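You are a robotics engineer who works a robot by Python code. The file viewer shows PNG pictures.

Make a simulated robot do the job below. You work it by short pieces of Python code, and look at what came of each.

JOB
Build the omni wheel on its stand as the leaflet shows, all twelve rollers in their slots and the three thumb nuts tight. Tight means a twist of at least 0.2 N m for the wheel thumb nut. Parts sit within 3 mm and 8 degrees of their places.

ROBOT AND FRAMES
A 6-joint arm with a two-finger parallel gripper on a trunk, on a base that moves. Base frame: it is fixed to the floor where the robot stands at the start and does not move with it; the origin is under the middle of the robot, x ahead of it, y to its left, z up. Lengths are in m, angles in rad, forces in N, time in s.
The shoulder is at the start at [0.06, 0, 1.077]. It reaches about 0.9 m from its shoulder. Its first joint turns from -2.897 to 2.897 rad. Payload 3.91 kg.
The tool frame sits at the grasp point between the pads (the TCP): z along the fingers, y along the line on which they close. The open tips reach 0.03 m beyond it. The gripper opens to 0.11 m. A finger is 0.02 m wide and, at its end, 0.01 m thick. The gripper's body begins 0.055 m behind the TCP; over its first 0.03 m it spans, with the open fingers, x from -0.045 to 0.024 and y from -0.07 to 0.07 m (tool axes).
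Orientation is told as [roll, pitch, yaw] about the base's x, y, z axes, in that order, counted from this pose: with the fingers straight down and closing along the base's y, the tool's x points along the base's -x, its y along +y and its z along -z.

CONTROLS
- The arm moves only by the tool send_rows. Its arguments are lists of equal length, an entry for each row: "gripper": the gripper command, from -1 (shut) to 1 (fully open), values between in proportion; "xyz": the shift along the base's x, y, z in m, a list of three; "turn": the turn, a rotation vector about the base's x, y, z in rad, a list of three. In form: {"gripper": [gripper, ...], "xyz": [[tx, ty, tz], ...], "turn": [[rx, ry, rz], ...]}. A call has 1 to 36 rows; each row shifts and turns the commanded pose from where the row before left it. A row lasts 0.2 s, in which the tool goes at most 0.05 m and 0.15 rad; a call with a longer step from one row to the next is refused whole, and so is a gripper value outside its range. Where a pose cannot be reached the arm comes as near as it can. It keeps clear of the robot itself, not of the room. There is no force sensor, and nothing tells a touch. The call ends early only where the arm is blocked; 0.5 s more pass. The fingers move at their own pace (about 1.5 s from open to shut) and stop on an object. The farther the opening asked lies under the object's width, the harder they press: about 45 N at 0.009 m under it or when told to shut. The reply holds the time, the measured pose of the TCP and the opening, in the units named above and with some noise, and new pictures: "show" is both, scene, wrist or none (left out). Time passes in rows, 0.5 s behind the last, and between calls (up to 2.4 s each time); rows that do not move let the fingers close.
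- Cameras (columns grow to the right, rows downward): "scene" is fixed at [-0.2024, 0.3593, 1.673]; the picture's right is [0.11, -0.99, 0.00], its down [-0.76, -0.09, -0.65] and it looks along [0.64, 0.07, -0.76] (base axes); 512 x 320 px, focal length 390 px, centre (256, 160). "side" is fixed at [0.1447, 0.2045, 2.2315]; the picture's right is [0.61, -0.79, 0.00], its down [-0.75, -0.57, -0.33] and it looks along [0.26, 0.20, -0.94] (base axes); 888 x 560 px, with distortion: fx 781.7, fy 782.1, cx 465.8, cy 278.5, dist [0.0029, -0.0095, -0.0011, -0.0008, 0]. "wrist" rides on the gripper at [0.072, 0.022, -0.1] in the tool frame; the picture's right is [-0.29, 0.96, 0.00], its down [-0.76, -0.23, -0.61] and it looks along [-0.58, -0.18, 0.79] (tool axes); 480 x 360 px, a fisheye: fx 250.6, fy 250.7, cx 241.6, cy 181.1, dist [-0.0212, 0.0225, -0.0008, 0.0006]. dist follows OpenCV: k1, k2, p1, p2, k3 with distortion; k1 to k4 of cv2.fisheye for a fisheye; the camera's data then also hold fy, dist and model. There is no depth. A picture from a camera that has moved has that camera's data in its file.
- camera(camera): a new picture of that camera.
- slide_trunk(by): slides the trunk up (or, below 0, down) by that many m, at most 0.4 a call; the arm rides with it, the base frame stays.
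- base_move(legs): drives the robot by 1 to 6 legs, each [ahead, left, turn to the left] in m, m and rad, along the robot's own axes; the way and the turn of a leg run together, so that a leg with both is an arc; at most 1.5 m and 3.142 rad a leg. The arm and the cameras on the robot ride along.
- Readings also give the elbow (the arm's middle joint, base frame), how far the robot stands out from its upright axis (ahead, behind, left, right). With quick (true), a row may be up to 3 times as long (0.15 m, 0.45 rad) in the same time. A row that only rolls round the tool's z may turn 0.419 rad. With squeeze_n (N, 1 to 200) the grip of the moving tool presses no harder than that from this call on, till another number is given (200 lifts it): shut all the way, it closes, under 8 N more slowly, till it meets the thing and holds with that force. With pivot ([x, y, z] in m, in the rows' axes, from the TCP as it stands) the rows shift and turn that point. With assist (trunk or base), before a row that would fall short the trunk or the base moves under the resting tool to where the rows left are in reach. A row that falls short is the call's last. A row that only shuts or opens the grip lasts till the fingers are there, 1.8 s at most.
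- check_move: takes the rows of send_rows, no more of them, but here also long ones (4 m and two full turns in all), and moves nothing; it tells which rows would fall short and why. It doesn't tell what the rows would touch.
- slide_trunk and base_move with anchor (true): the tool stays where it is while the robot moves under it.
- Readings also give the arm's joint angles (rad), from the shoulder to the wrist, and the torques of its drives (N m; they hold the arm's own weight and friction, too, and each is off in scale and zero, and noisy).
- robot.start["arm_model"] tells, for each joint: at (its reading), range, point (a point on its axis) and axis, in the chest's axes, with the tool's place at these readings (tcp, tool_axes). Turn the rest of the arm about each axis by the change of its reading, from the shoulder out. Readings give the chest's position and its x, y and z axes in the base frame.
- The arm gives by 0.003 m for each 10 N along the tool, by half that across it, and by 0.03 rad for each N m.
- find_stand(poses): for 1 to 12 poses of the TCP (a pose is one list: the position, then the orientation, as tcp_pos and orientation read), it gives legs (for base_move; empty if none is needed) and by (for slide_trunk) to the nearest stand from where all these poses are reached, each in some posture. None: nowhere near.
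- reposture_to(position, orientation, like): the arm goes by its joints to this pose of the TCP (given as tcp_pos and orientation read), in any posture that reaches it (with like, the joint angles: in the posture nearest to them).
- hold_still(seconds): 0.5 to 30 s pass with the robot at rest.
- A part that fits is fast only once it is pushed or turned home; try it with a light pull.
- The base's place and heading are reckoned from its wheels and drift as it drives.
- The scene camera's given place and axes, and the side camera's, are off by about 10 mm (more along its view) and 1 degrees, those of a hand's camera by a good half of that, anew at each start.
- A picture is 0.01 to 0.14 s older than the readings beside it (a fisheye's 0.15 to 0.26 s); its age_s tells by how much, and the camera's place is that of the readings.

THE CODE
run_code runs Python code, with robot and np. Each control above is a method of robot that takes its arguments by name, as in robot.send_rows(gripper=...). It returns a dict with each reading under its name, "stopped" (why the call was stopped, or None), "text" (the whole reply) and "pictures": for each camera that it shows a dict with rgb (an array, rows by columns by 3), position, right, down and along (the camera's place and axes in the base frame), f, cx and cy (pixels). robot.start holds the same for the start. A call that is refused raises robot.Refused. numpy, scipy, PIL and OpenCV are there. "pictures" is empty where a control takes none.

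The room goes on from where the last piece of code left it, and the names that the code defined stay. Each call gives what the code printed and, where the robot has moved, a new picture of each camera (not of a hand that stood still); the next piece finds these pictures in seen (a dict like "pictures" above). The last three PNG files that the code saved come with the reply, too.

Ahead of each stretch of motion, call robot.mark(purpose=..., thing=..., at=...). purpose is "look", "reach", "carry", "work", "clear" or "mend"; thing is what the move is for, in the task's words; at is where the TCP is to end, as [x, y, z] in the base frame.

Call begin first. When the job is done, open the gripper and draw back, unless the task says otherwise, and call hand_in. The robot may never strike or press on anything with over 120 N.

Request:
begin()

```text
The code runs in /workdir/runs/start0.
time_s: 0.0
tcp_pos: [0.4681, -0.0154, 1.1122]
orientation: [0.0, -0.001, -0.001]
grip_width: 0.1099
joint angles: [0.04, 0.328, 0.0, 1.499, 0.0, 1.314, -0.04]
joint torques: [-0.29, -10.13, 0.34, -7.44, -0.15, -0.05, 0.11]
elbow: [0.1507, -0.0019, 1.4299]
trunk travel left (down, up): [-0.517, 0.073]
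robot x, y, heading: [-0.0006, -0.0031, 0.003]
stands out: [0.512, 0.296, 0.296, 0.296]
chest position: [0.0014, 0.0007, 1.0777]
chest axes: [[1.0, 0.0, -0.0005], [0.0, 1.0, -0.0004], [0.0005, 0.0004, 1.0]]
at 0 s; pictures: scene, wrist, side
```

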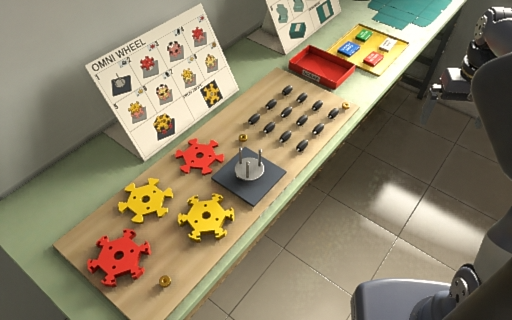

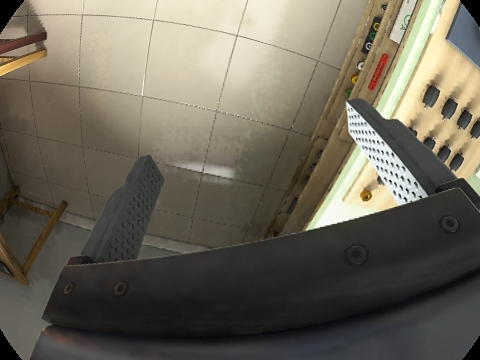

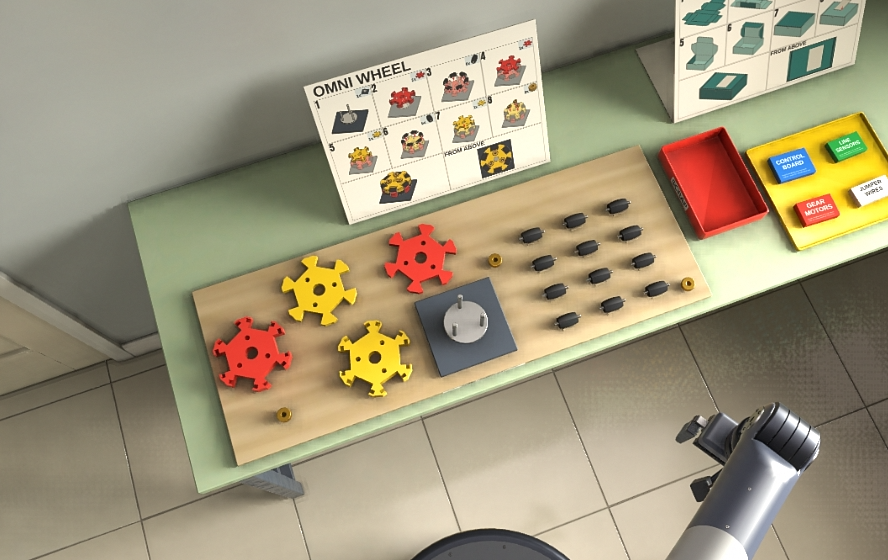

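```python
import json, pprint, os
from PIL import Image
s=robot.start
for k,v in s.items():
    if k!='pictures': print(k, v)
for k,v in s['pictures'].items():
    print(k,{a:(b if a!='rgb' else b.shape) for a,b in v.items()})
print(os.getcwd(), os.listdir('.'))
im=Image.fromarray(s['pictures']['side']['rgb'])
im.crop((295,10,565,230)).resize((1620,1320),Image.LANCZOS).save('a.png')
im.crop((190,170,730,470)).resize((1890,1050),Image.LANCZOS).save('b.png')
Image.fromarray(s['pictures']['scene']['rgb']).resize((1536,960),Image.LANCZOS).save('c.png')
```

```text
stopped None
text time_s: 0.0
tcp_pos: [0.4681, -0.0154, 1.1122]
orientation: [0.0, -0.001, -0.001]
grip_width: 0.1099
joint angles: [0.04, 0.328, 0.0, 1.499, 0.0, 1.314, -0.04]
joint torques: [-0.29, -10.13, 0.34, -7.44, -0.15, -0.05, 0.11]
elbow: [0.1507, -0.0019, 1.4299]
trunk travel left (down, up): [-0.517, 0.073]
robot x, y, heading: [-0.0006, -0.0031, 0.003]
stands out: [0.512, 0.296, 0.296, 0.296]
chest position: [0.0014, 0.0007, 1.0777]
chest axes: [[1.0, 0.0, -0.0005], [0.0, 1.0, -0.0004], [0.0005, 0.0004, 1.0]]
time_s 0.0
tcp_pos [0.4681, -0.0154, 1.1122]
orientation [0.0, -0.001, -0.001]
grip_width 0.1099
joint angles [0.04, 0.328, 0.0, 1.499, 0.0, 1.314, -0.04]
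joint torques [-0.29, -10.13, 0.34, -7.44, -0.15, -0.05, 0.11]
elbow [0.1507, -0.0019, 1.4299]
trunk travel left (down, up) [-0.517, 0.073]
robot x, y, heading [-0.0006, -0.0031, 0.003]
stands out [0.512, 0.296, 0.296, 0.296]
chest position [0.0014, 0.0007, 1.0777]
chest axes [[1.0, 0.0, -0.0005], [0.0, 1.0, -0.0004], [0.0005, 0.0004, 1.0]]
arm_model {'at': [0.04014, 0.32865, 0.0, 1.49871, -0.00017, 1.31406, -0.04014], 'range': [[-2.86234, 2.86234], [-1.46608, 2.05949], [0.0, 0.0], [0.03491, 2.6529], [-2.86234, 2.86234], [-2.00713, 2.00713], [-3.00197, 3.00197]], 'point': [[0.0595, -0.0004, -0.1654], [0.0594, -0.0005, 0.0002], [0.0946, -0.0019, 0.1036], [0.1483, -0.0042, 0.3544], [0.2446, -0.008, 0.2982], [0.4655, -0.0169, 0.2403], [0.4655, -0.0168, 0.1703]], 'axis': [[0.0005, 0.0004, -1.0], [0.0401, 0.9992, 0.0005], [0.0, 0.0, 0.0], [0.0401, 0.9992, 0.0005], [0.9666, -0.0387, -0.2533], [0.0401, 0.9992, 0.0004], [0.0006, 0.0003, -1.0]], 'slides': [False, False, False, False, False, False, False], 'tcp': [0.4656, -0.0168, 0.0353], 'tool_axes': [[-1.0, -0.0001, -0.0006], [-0.0001, 1.0, 0.0003], [0.0006, 0.0003, -1.0]]}
scene {'position': array([-0.2024,  0.3593,  1.673 ]), 'right': array([ 0.113 , -0.9936,  0.    ]), 'down': array([-0.7582, -0.0862, -0.6463]), 'along': array([ 0.6421,  0.073 , -0.7631]), 'f': 389.8, 'cx': 256.0, 'cy': 160.0, 'age_s': 0.118, 'rgb': (320, 512, 3)}
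wrist {'position': array([0.3963, 0.0074, 1.2106]), 'right': array([2.891e-01, 9.573e-01, 4.000e-04]), 'down': array([ 0.7609, -0.2301,  0.6067]), 'along': array([ 0.5808, -0.175 , -0.795 ]), 'f': 250.6, 'cx': 241.6, 'cy': 181.1, 'fy': 250.7, 'dist': array([-0.0212,  0.0225, -0.0008,  0.0006]), 'model': 'fisheye', 'age_s': 0.24, 'rgb': (360, 480, 3)}
side {'position': array([0.1447, 0.2045, 2.2315]), 'right': array([ 0.6075, -0.7943,  0.    ]), 'down': array([-0.7489, -0.5728, -0.3331]), 'along': array([ 0.2646,  0.2024, -0.9429]), 'f': 781.7, 'cx': 465.8, 'cy': 278.5, 'fy': 782.1, 'dist': array([ 0.0029, -0.0095, -0.0011, -0.0008,  0.    ]), 'model': 'radial', 'age_s': 0.11, 'rgb': (560, 888, 3)}
/workdir/runs/start0 ['now.json', '.link', '.new', '.mark', '.shown', 'printed.txt', 'pics']
at 0 s; pictures: a.png, b.png, c.png
```

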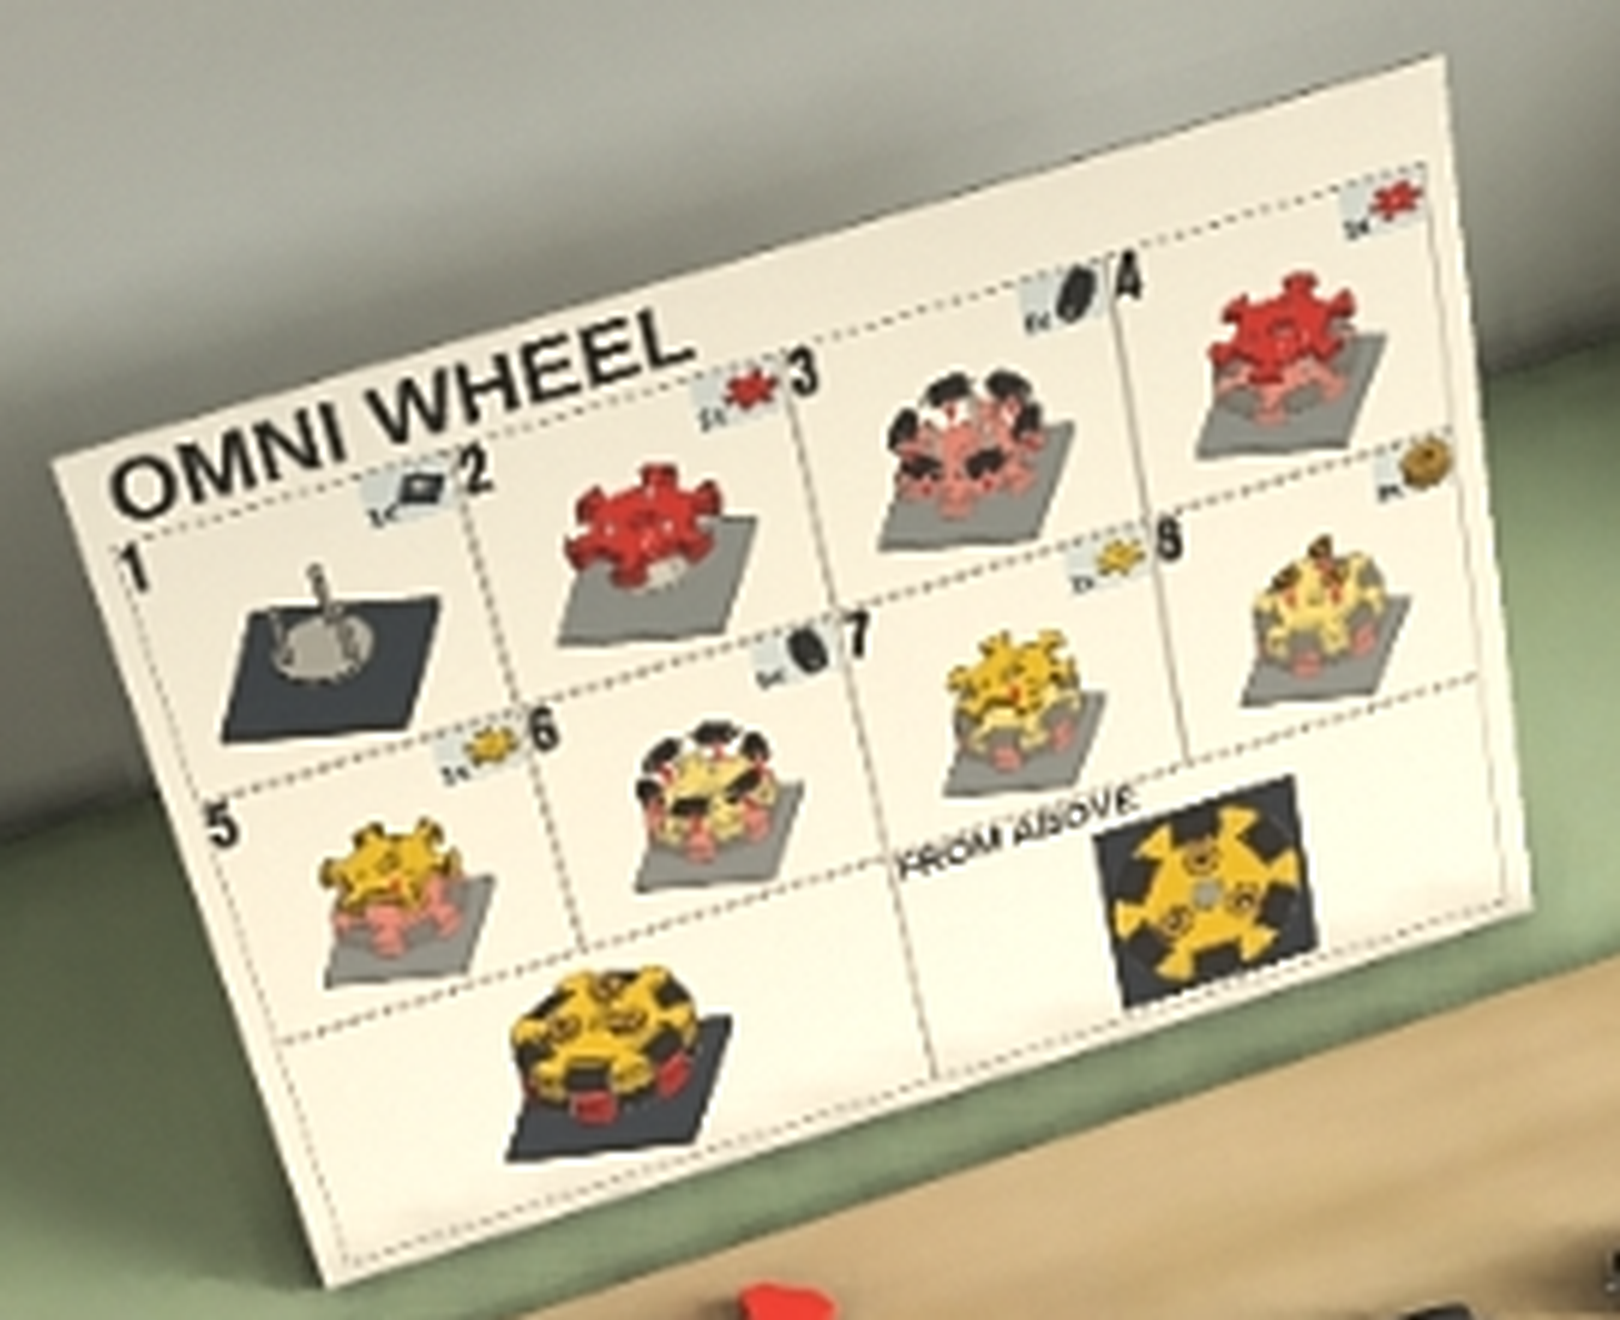

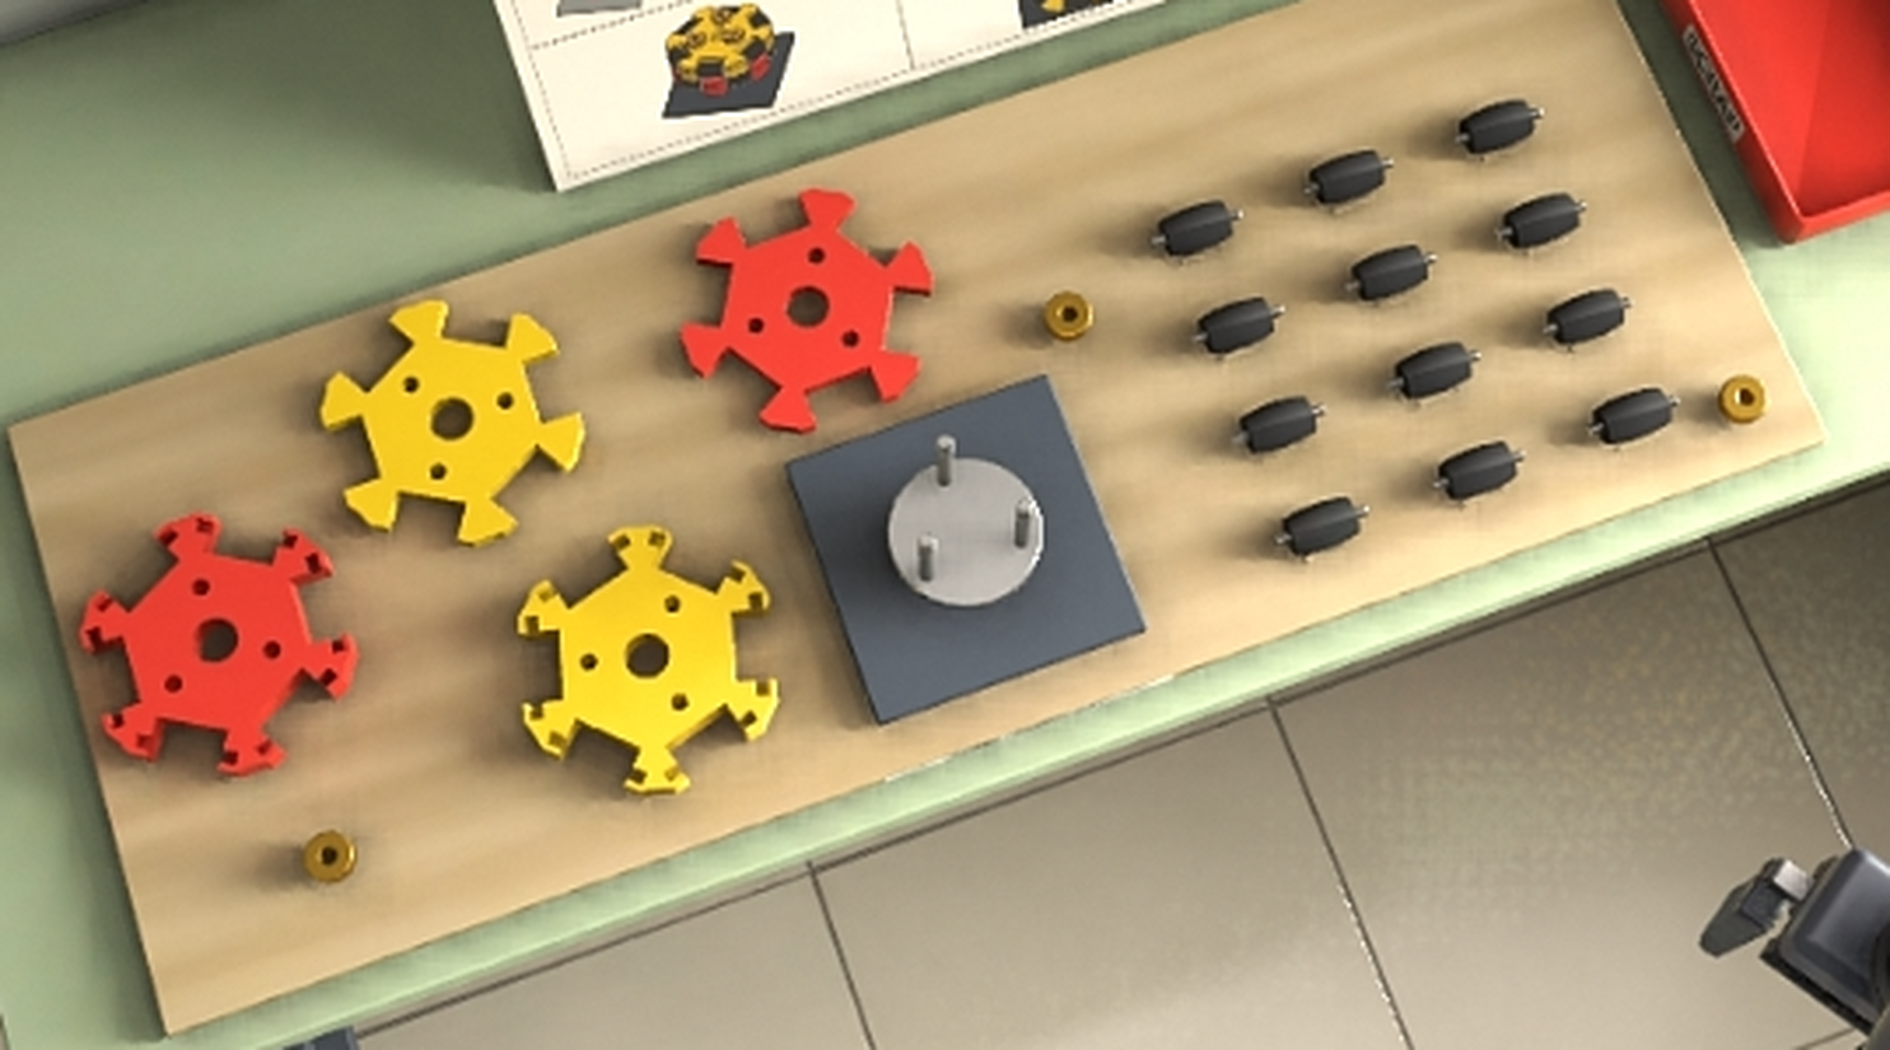

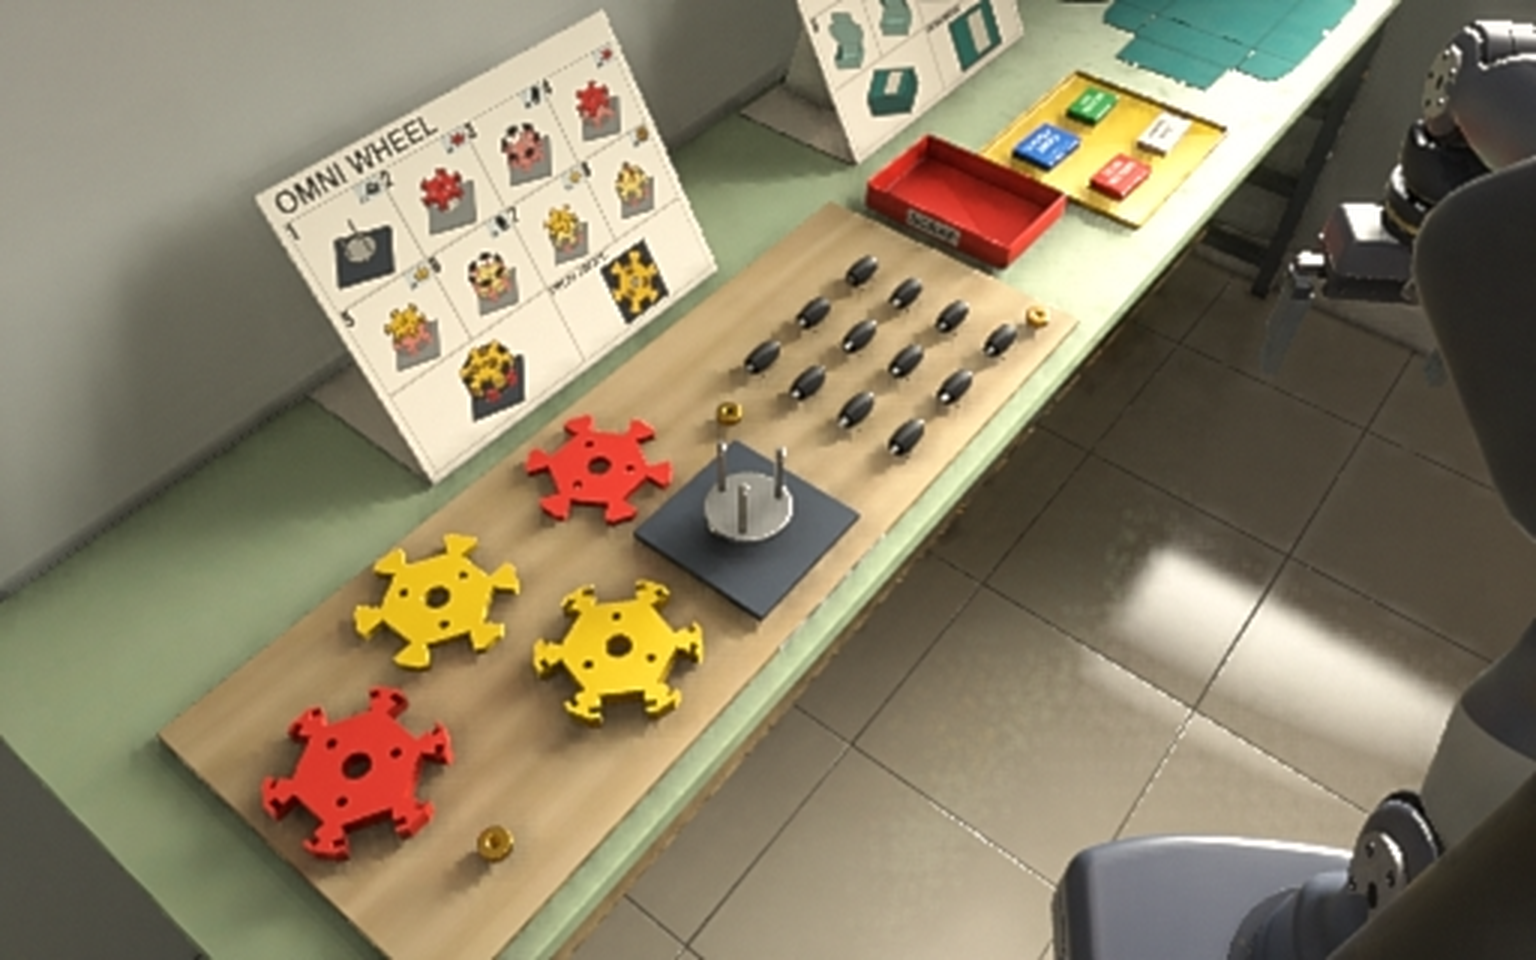

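```python
import cv2, time
def grab(cam,n=8):
    acc=[];p=None
    for i in range(n):
        r=robot.camera(camera=cam); p=r['pictures'][cam]; acc.append(p['rgb'].astype(np.float32))
    q=dict(p); q['rgb']=np.mean(acc,0); q['all']=acc; q['r']=r
    return q
t=time.time()
S0=grab('side',12); C0=grab('scene',12)
print(time.time()-t, S0['r']['text'])
print(np.std(S0['all'],0).mean(), np.std(C0['all'],0).mean())
def crop(p,box,k,name=None):
    a=p['rgb'] if isinstance(p,dict) else p
    x0,y0,x1,y1=box
    im=cv2.resize(np.clip(a[y0:y1,x0:x1],0,255).astype(np.float32),None,fx=k,fy=k,interpolation=cv2.INTER_CUBIC)
    im=np.clip(im,0,255).astype(np.uint8)
    if name: Image.fromarray(im).save(name)
    return im
crop(S0,(200,240,420,410),7,'a.png')
crop(S0,(370,210,560,390),7,'b.png')
crop(S0,(505,185,705,340),7,'c.png')
```

```text
12.075836181640625 taken
0.7602142 0.718351
at 0 s; pictures: a.png, b.png, c.png
```

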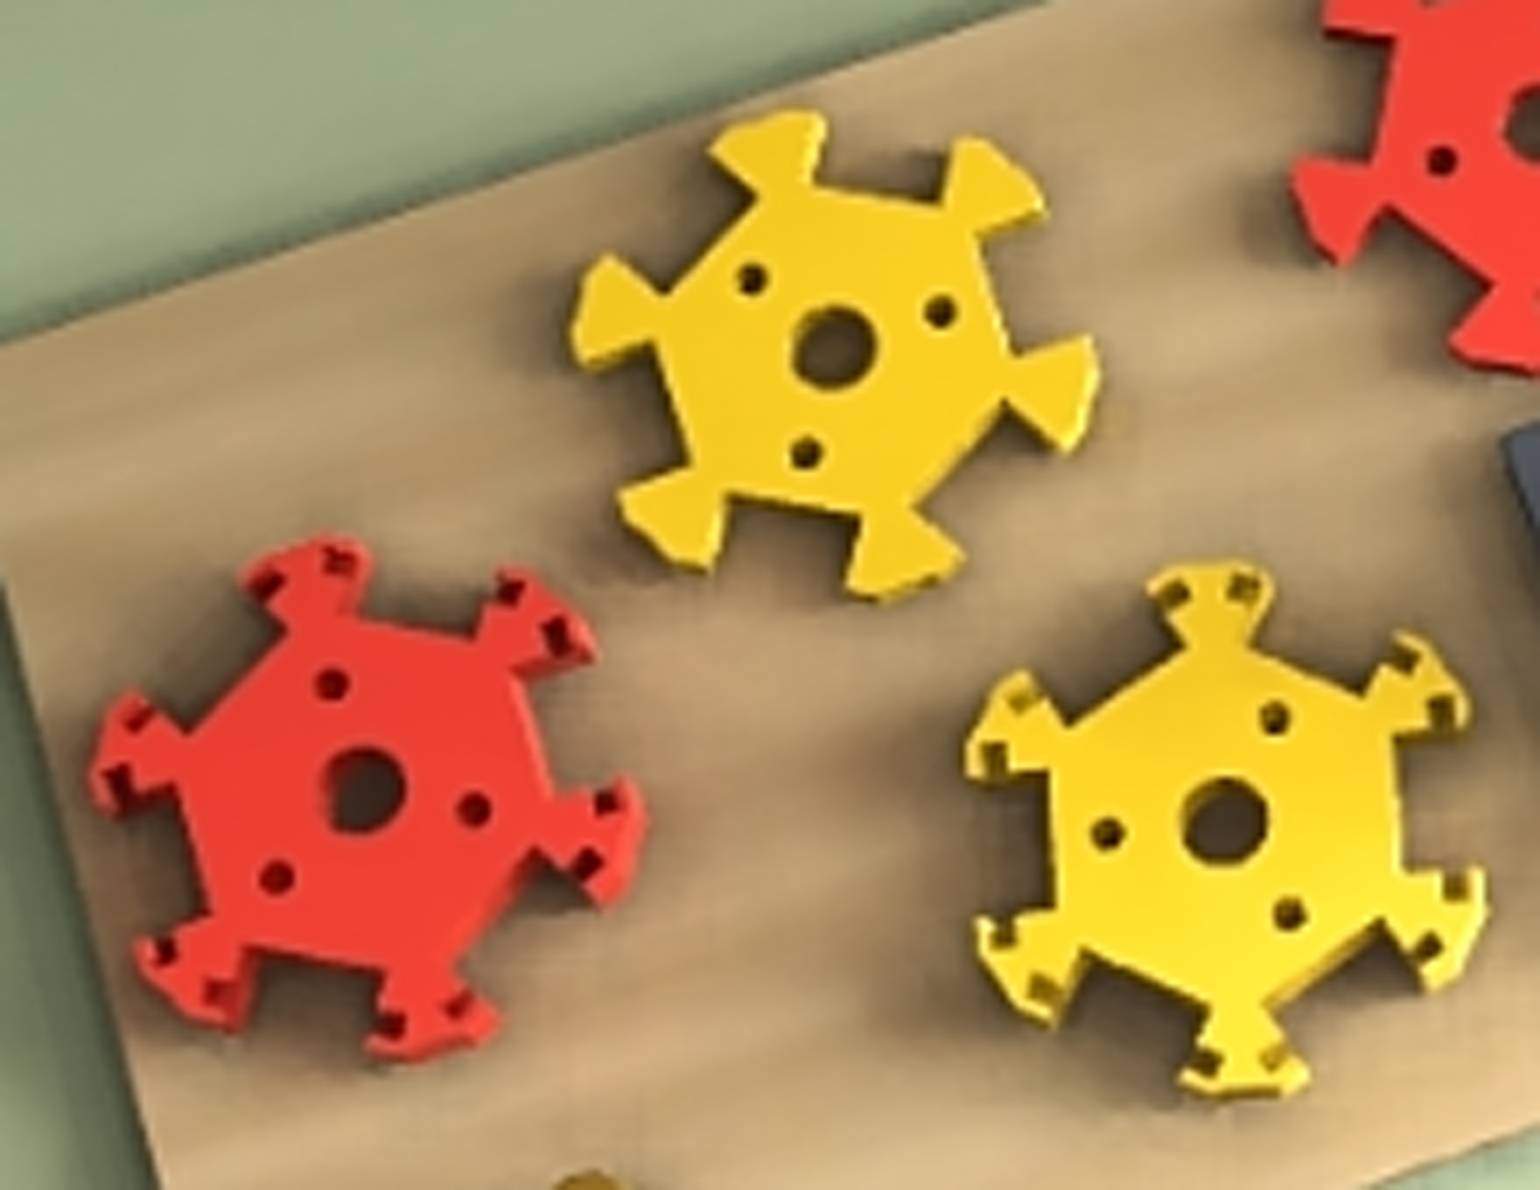

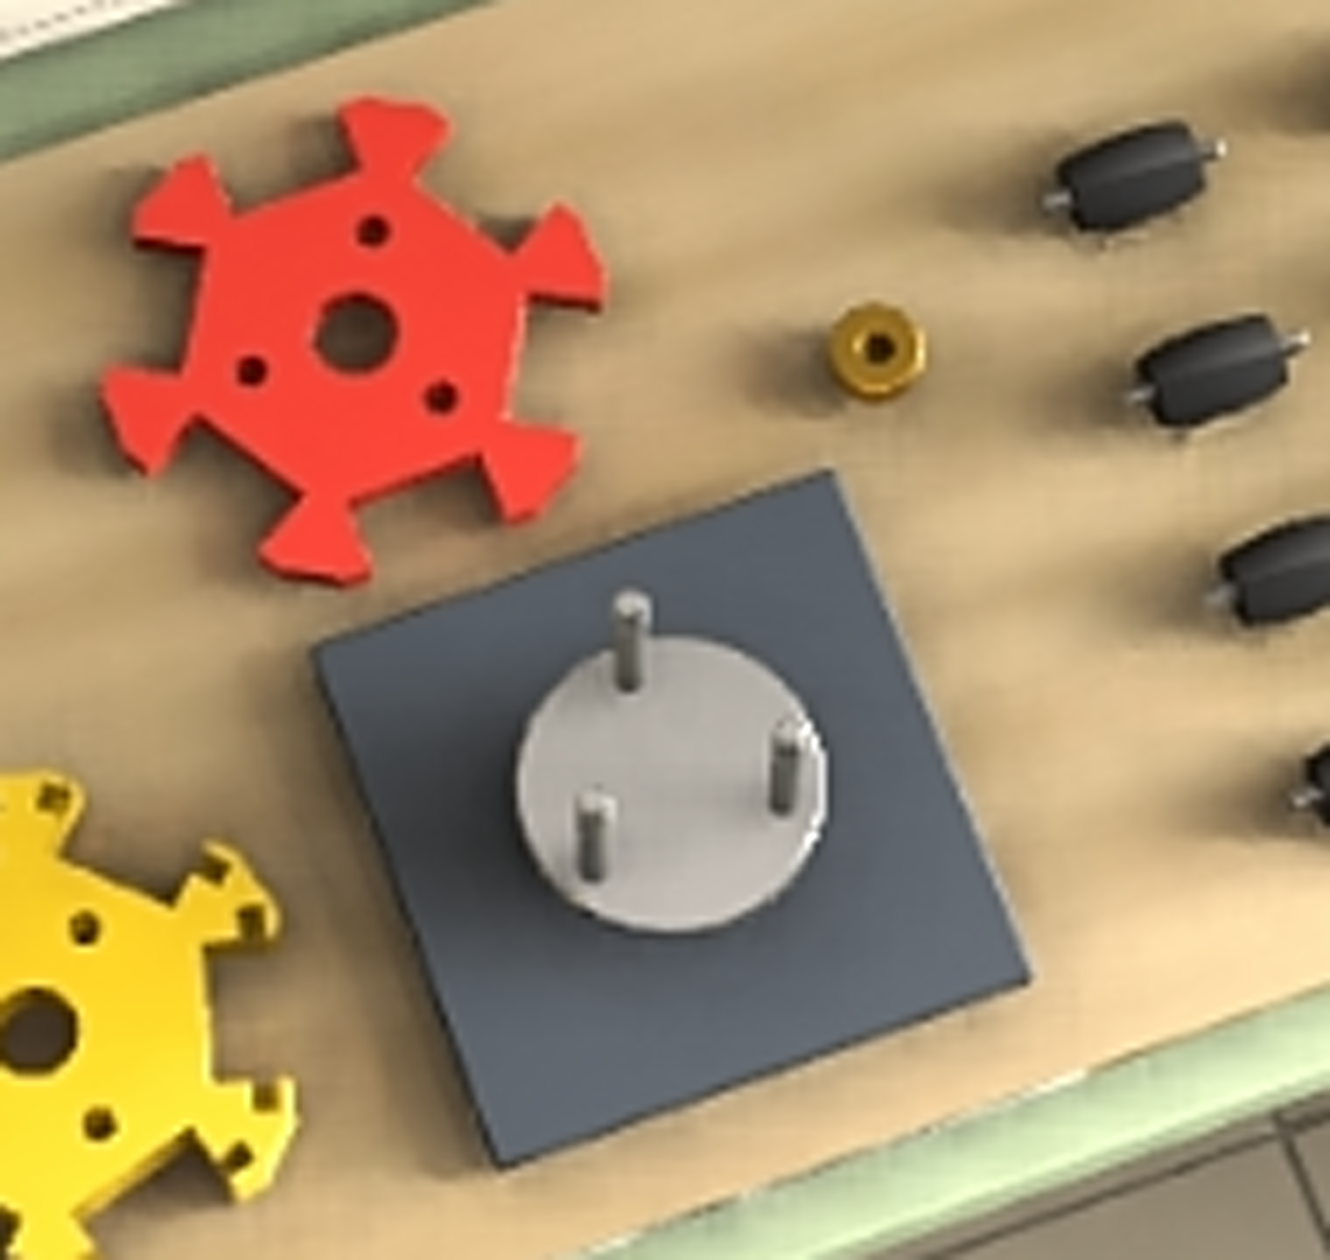

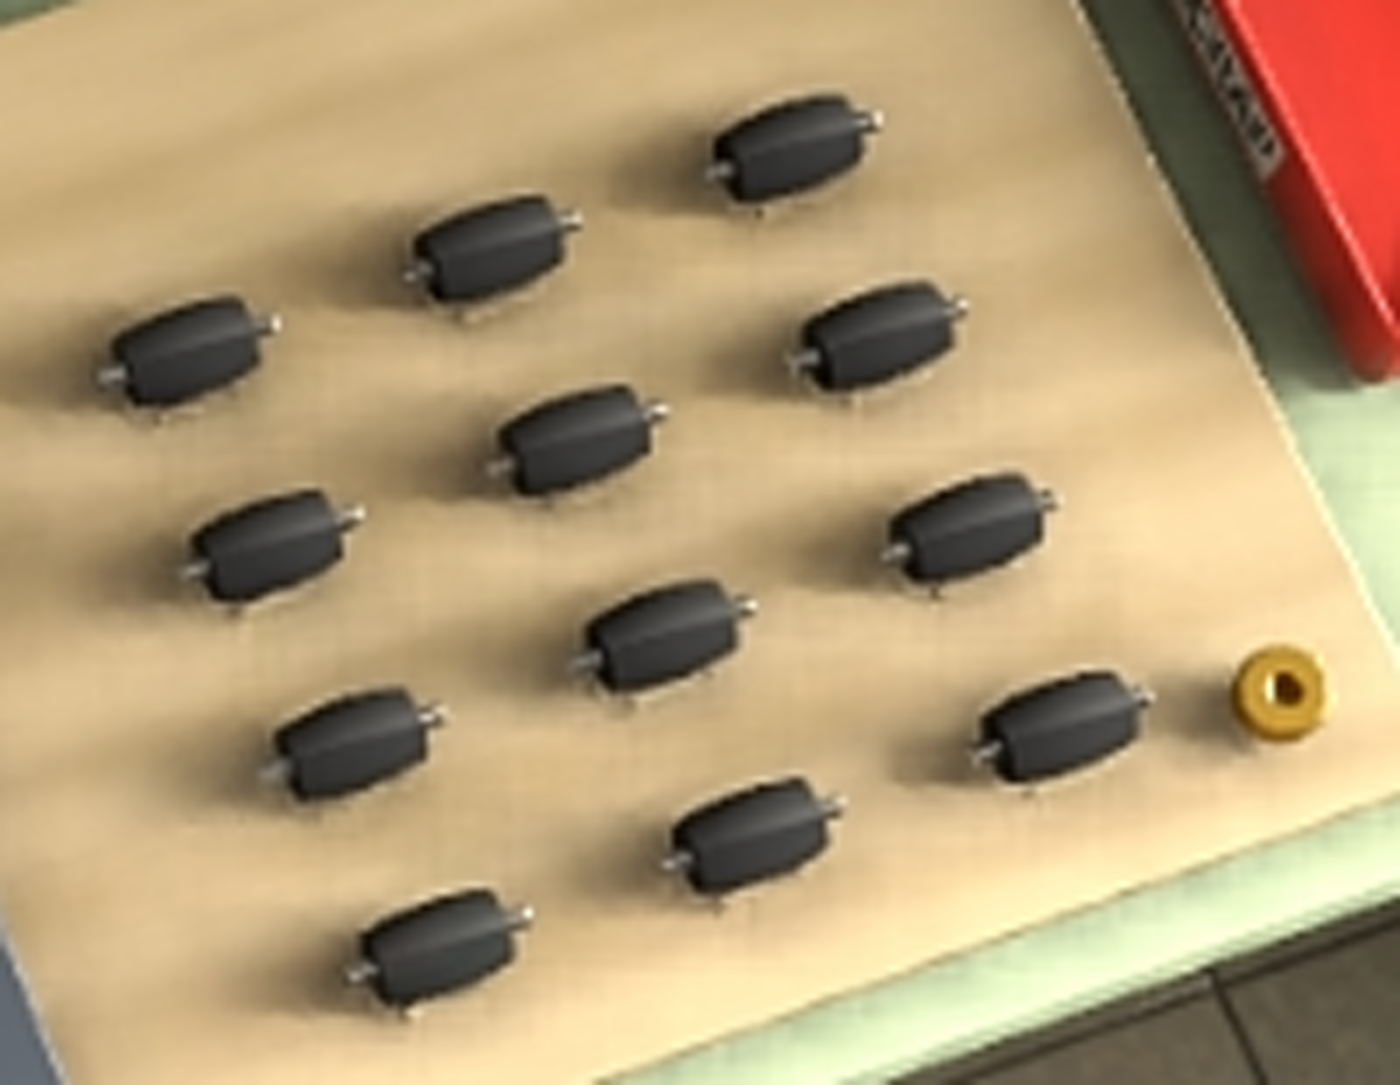

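```python
from scipy.spatial.transform import Rotation as Rot
from scipy.optimize import least_squares
np.set_printoptions(precision=4,suppress=True,linewidth=150)
def camR(p): 
    R=np.array([p['right'],p['down'],p['along']],float)
    u,_,vt=np.linalg.svd(R); return u@vt
def proj(p,X):
    X=np.atleast_2d(np.asarray(X,float)); c=(X-p['position'])@camR(p).T
    fx=p['f']; fy=p.get('fy',fx); m=p.get('model')
    if m=='fisheye':
        r=np.hypot(c[:,0],c[:,1]); th=np.arctan2(r,c[:,2]); k=p['dist']
        td=th*(1+k[0]*th**2+k[1]*th**4+k[2]*th**6+k[3]*th**8)
        x=c[:,0]/np.maximum(r,1e-12)*td; y=c[:,1]/np.maximum(r,1e-12)*td
    else:
        x=c[:,0]/c[:,2]; y=c[:,1]/c[:,2]
        if m=='radial':
            k1,k2,p1,p2,k3=p['dist']; r2=x*x+y*y; f=1+k1*r2+k2*r2**2+k3*r2**3
            x,y=x*f+2*p1*x*y+p2*(r2+2*x*x), y*f+p1*(r2+2*y*y)+2*p2*x*y
    return np.stack([fx*x+p['cx'],fy*y+p['cy']],1)
def ray(p,uv):
    uv=np.atleast_2d(np.asarray(uv,float)); fx=p['f']; fy=p.get('fy',fx); m=p.get('model')
    x=(uv[:,0]-p['cx'])/fx; y=(uv[:,1]-p['cy'])/fy
    if m=='fisheye':
        td=np.hypot(x,y); th=td.copy(); k=p['dist']
        for i in range(20): th=td/(1+k[0]*th**2+k[1]*th**4+k[2]*th**6+k[3]*th**8)
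        d=np.stack([x/np.maximum(td,1e-12)*np.sin(th),y/np.maximum(td,1e-12)*np.sin(th),np.cos(th)],1)
    else:
        if m=='radial':
            k1,k2,p1,p2,k3=p['dist']; x0,y0=x.copy(),y.copy()
            for i in range(10):
                r2=x*x+y*y; f=1+k1*r2+k2*r2**2+k3*r2**3
                x,y=(x0-2*p1*x*y-p2*(r2+2*x*x))/f,(y0-p1*(r2+2*y*y)-2*p2*x*y)/f
        d=np.stack([x,y,np.ones_like(x)],1); d/=np.linalg.norm(d,axis=1)[:,None]
    return d@camR(p)
def onz(p,uv,z):
    d=ray(p,uv); return p['position']+d*((z-p['position'][2])/d[:,2])[:,None]
def tri(obs):
    A=np.zeros((3,3)); b=np.zeros(3)
    for p,uv in obs:
        d=ray(p,uv)[0]; M=np.eye(3)-np.outer(d,d); A+=M; b+=M@p['position']
    X=np.linalg.solve(A,b); return X,[ (proj(p,X)[0]-uv).round(2) for p,uv in obs]
crop(C0,(80,160,250,300),9,'a.png')
crop(C0,(165,120,300,215),11,'b.png')
crop(C0,(230,60,370,165),11,'c.png')
```

```text
at 0 s; pictures: a.png, b.png, c.png
```

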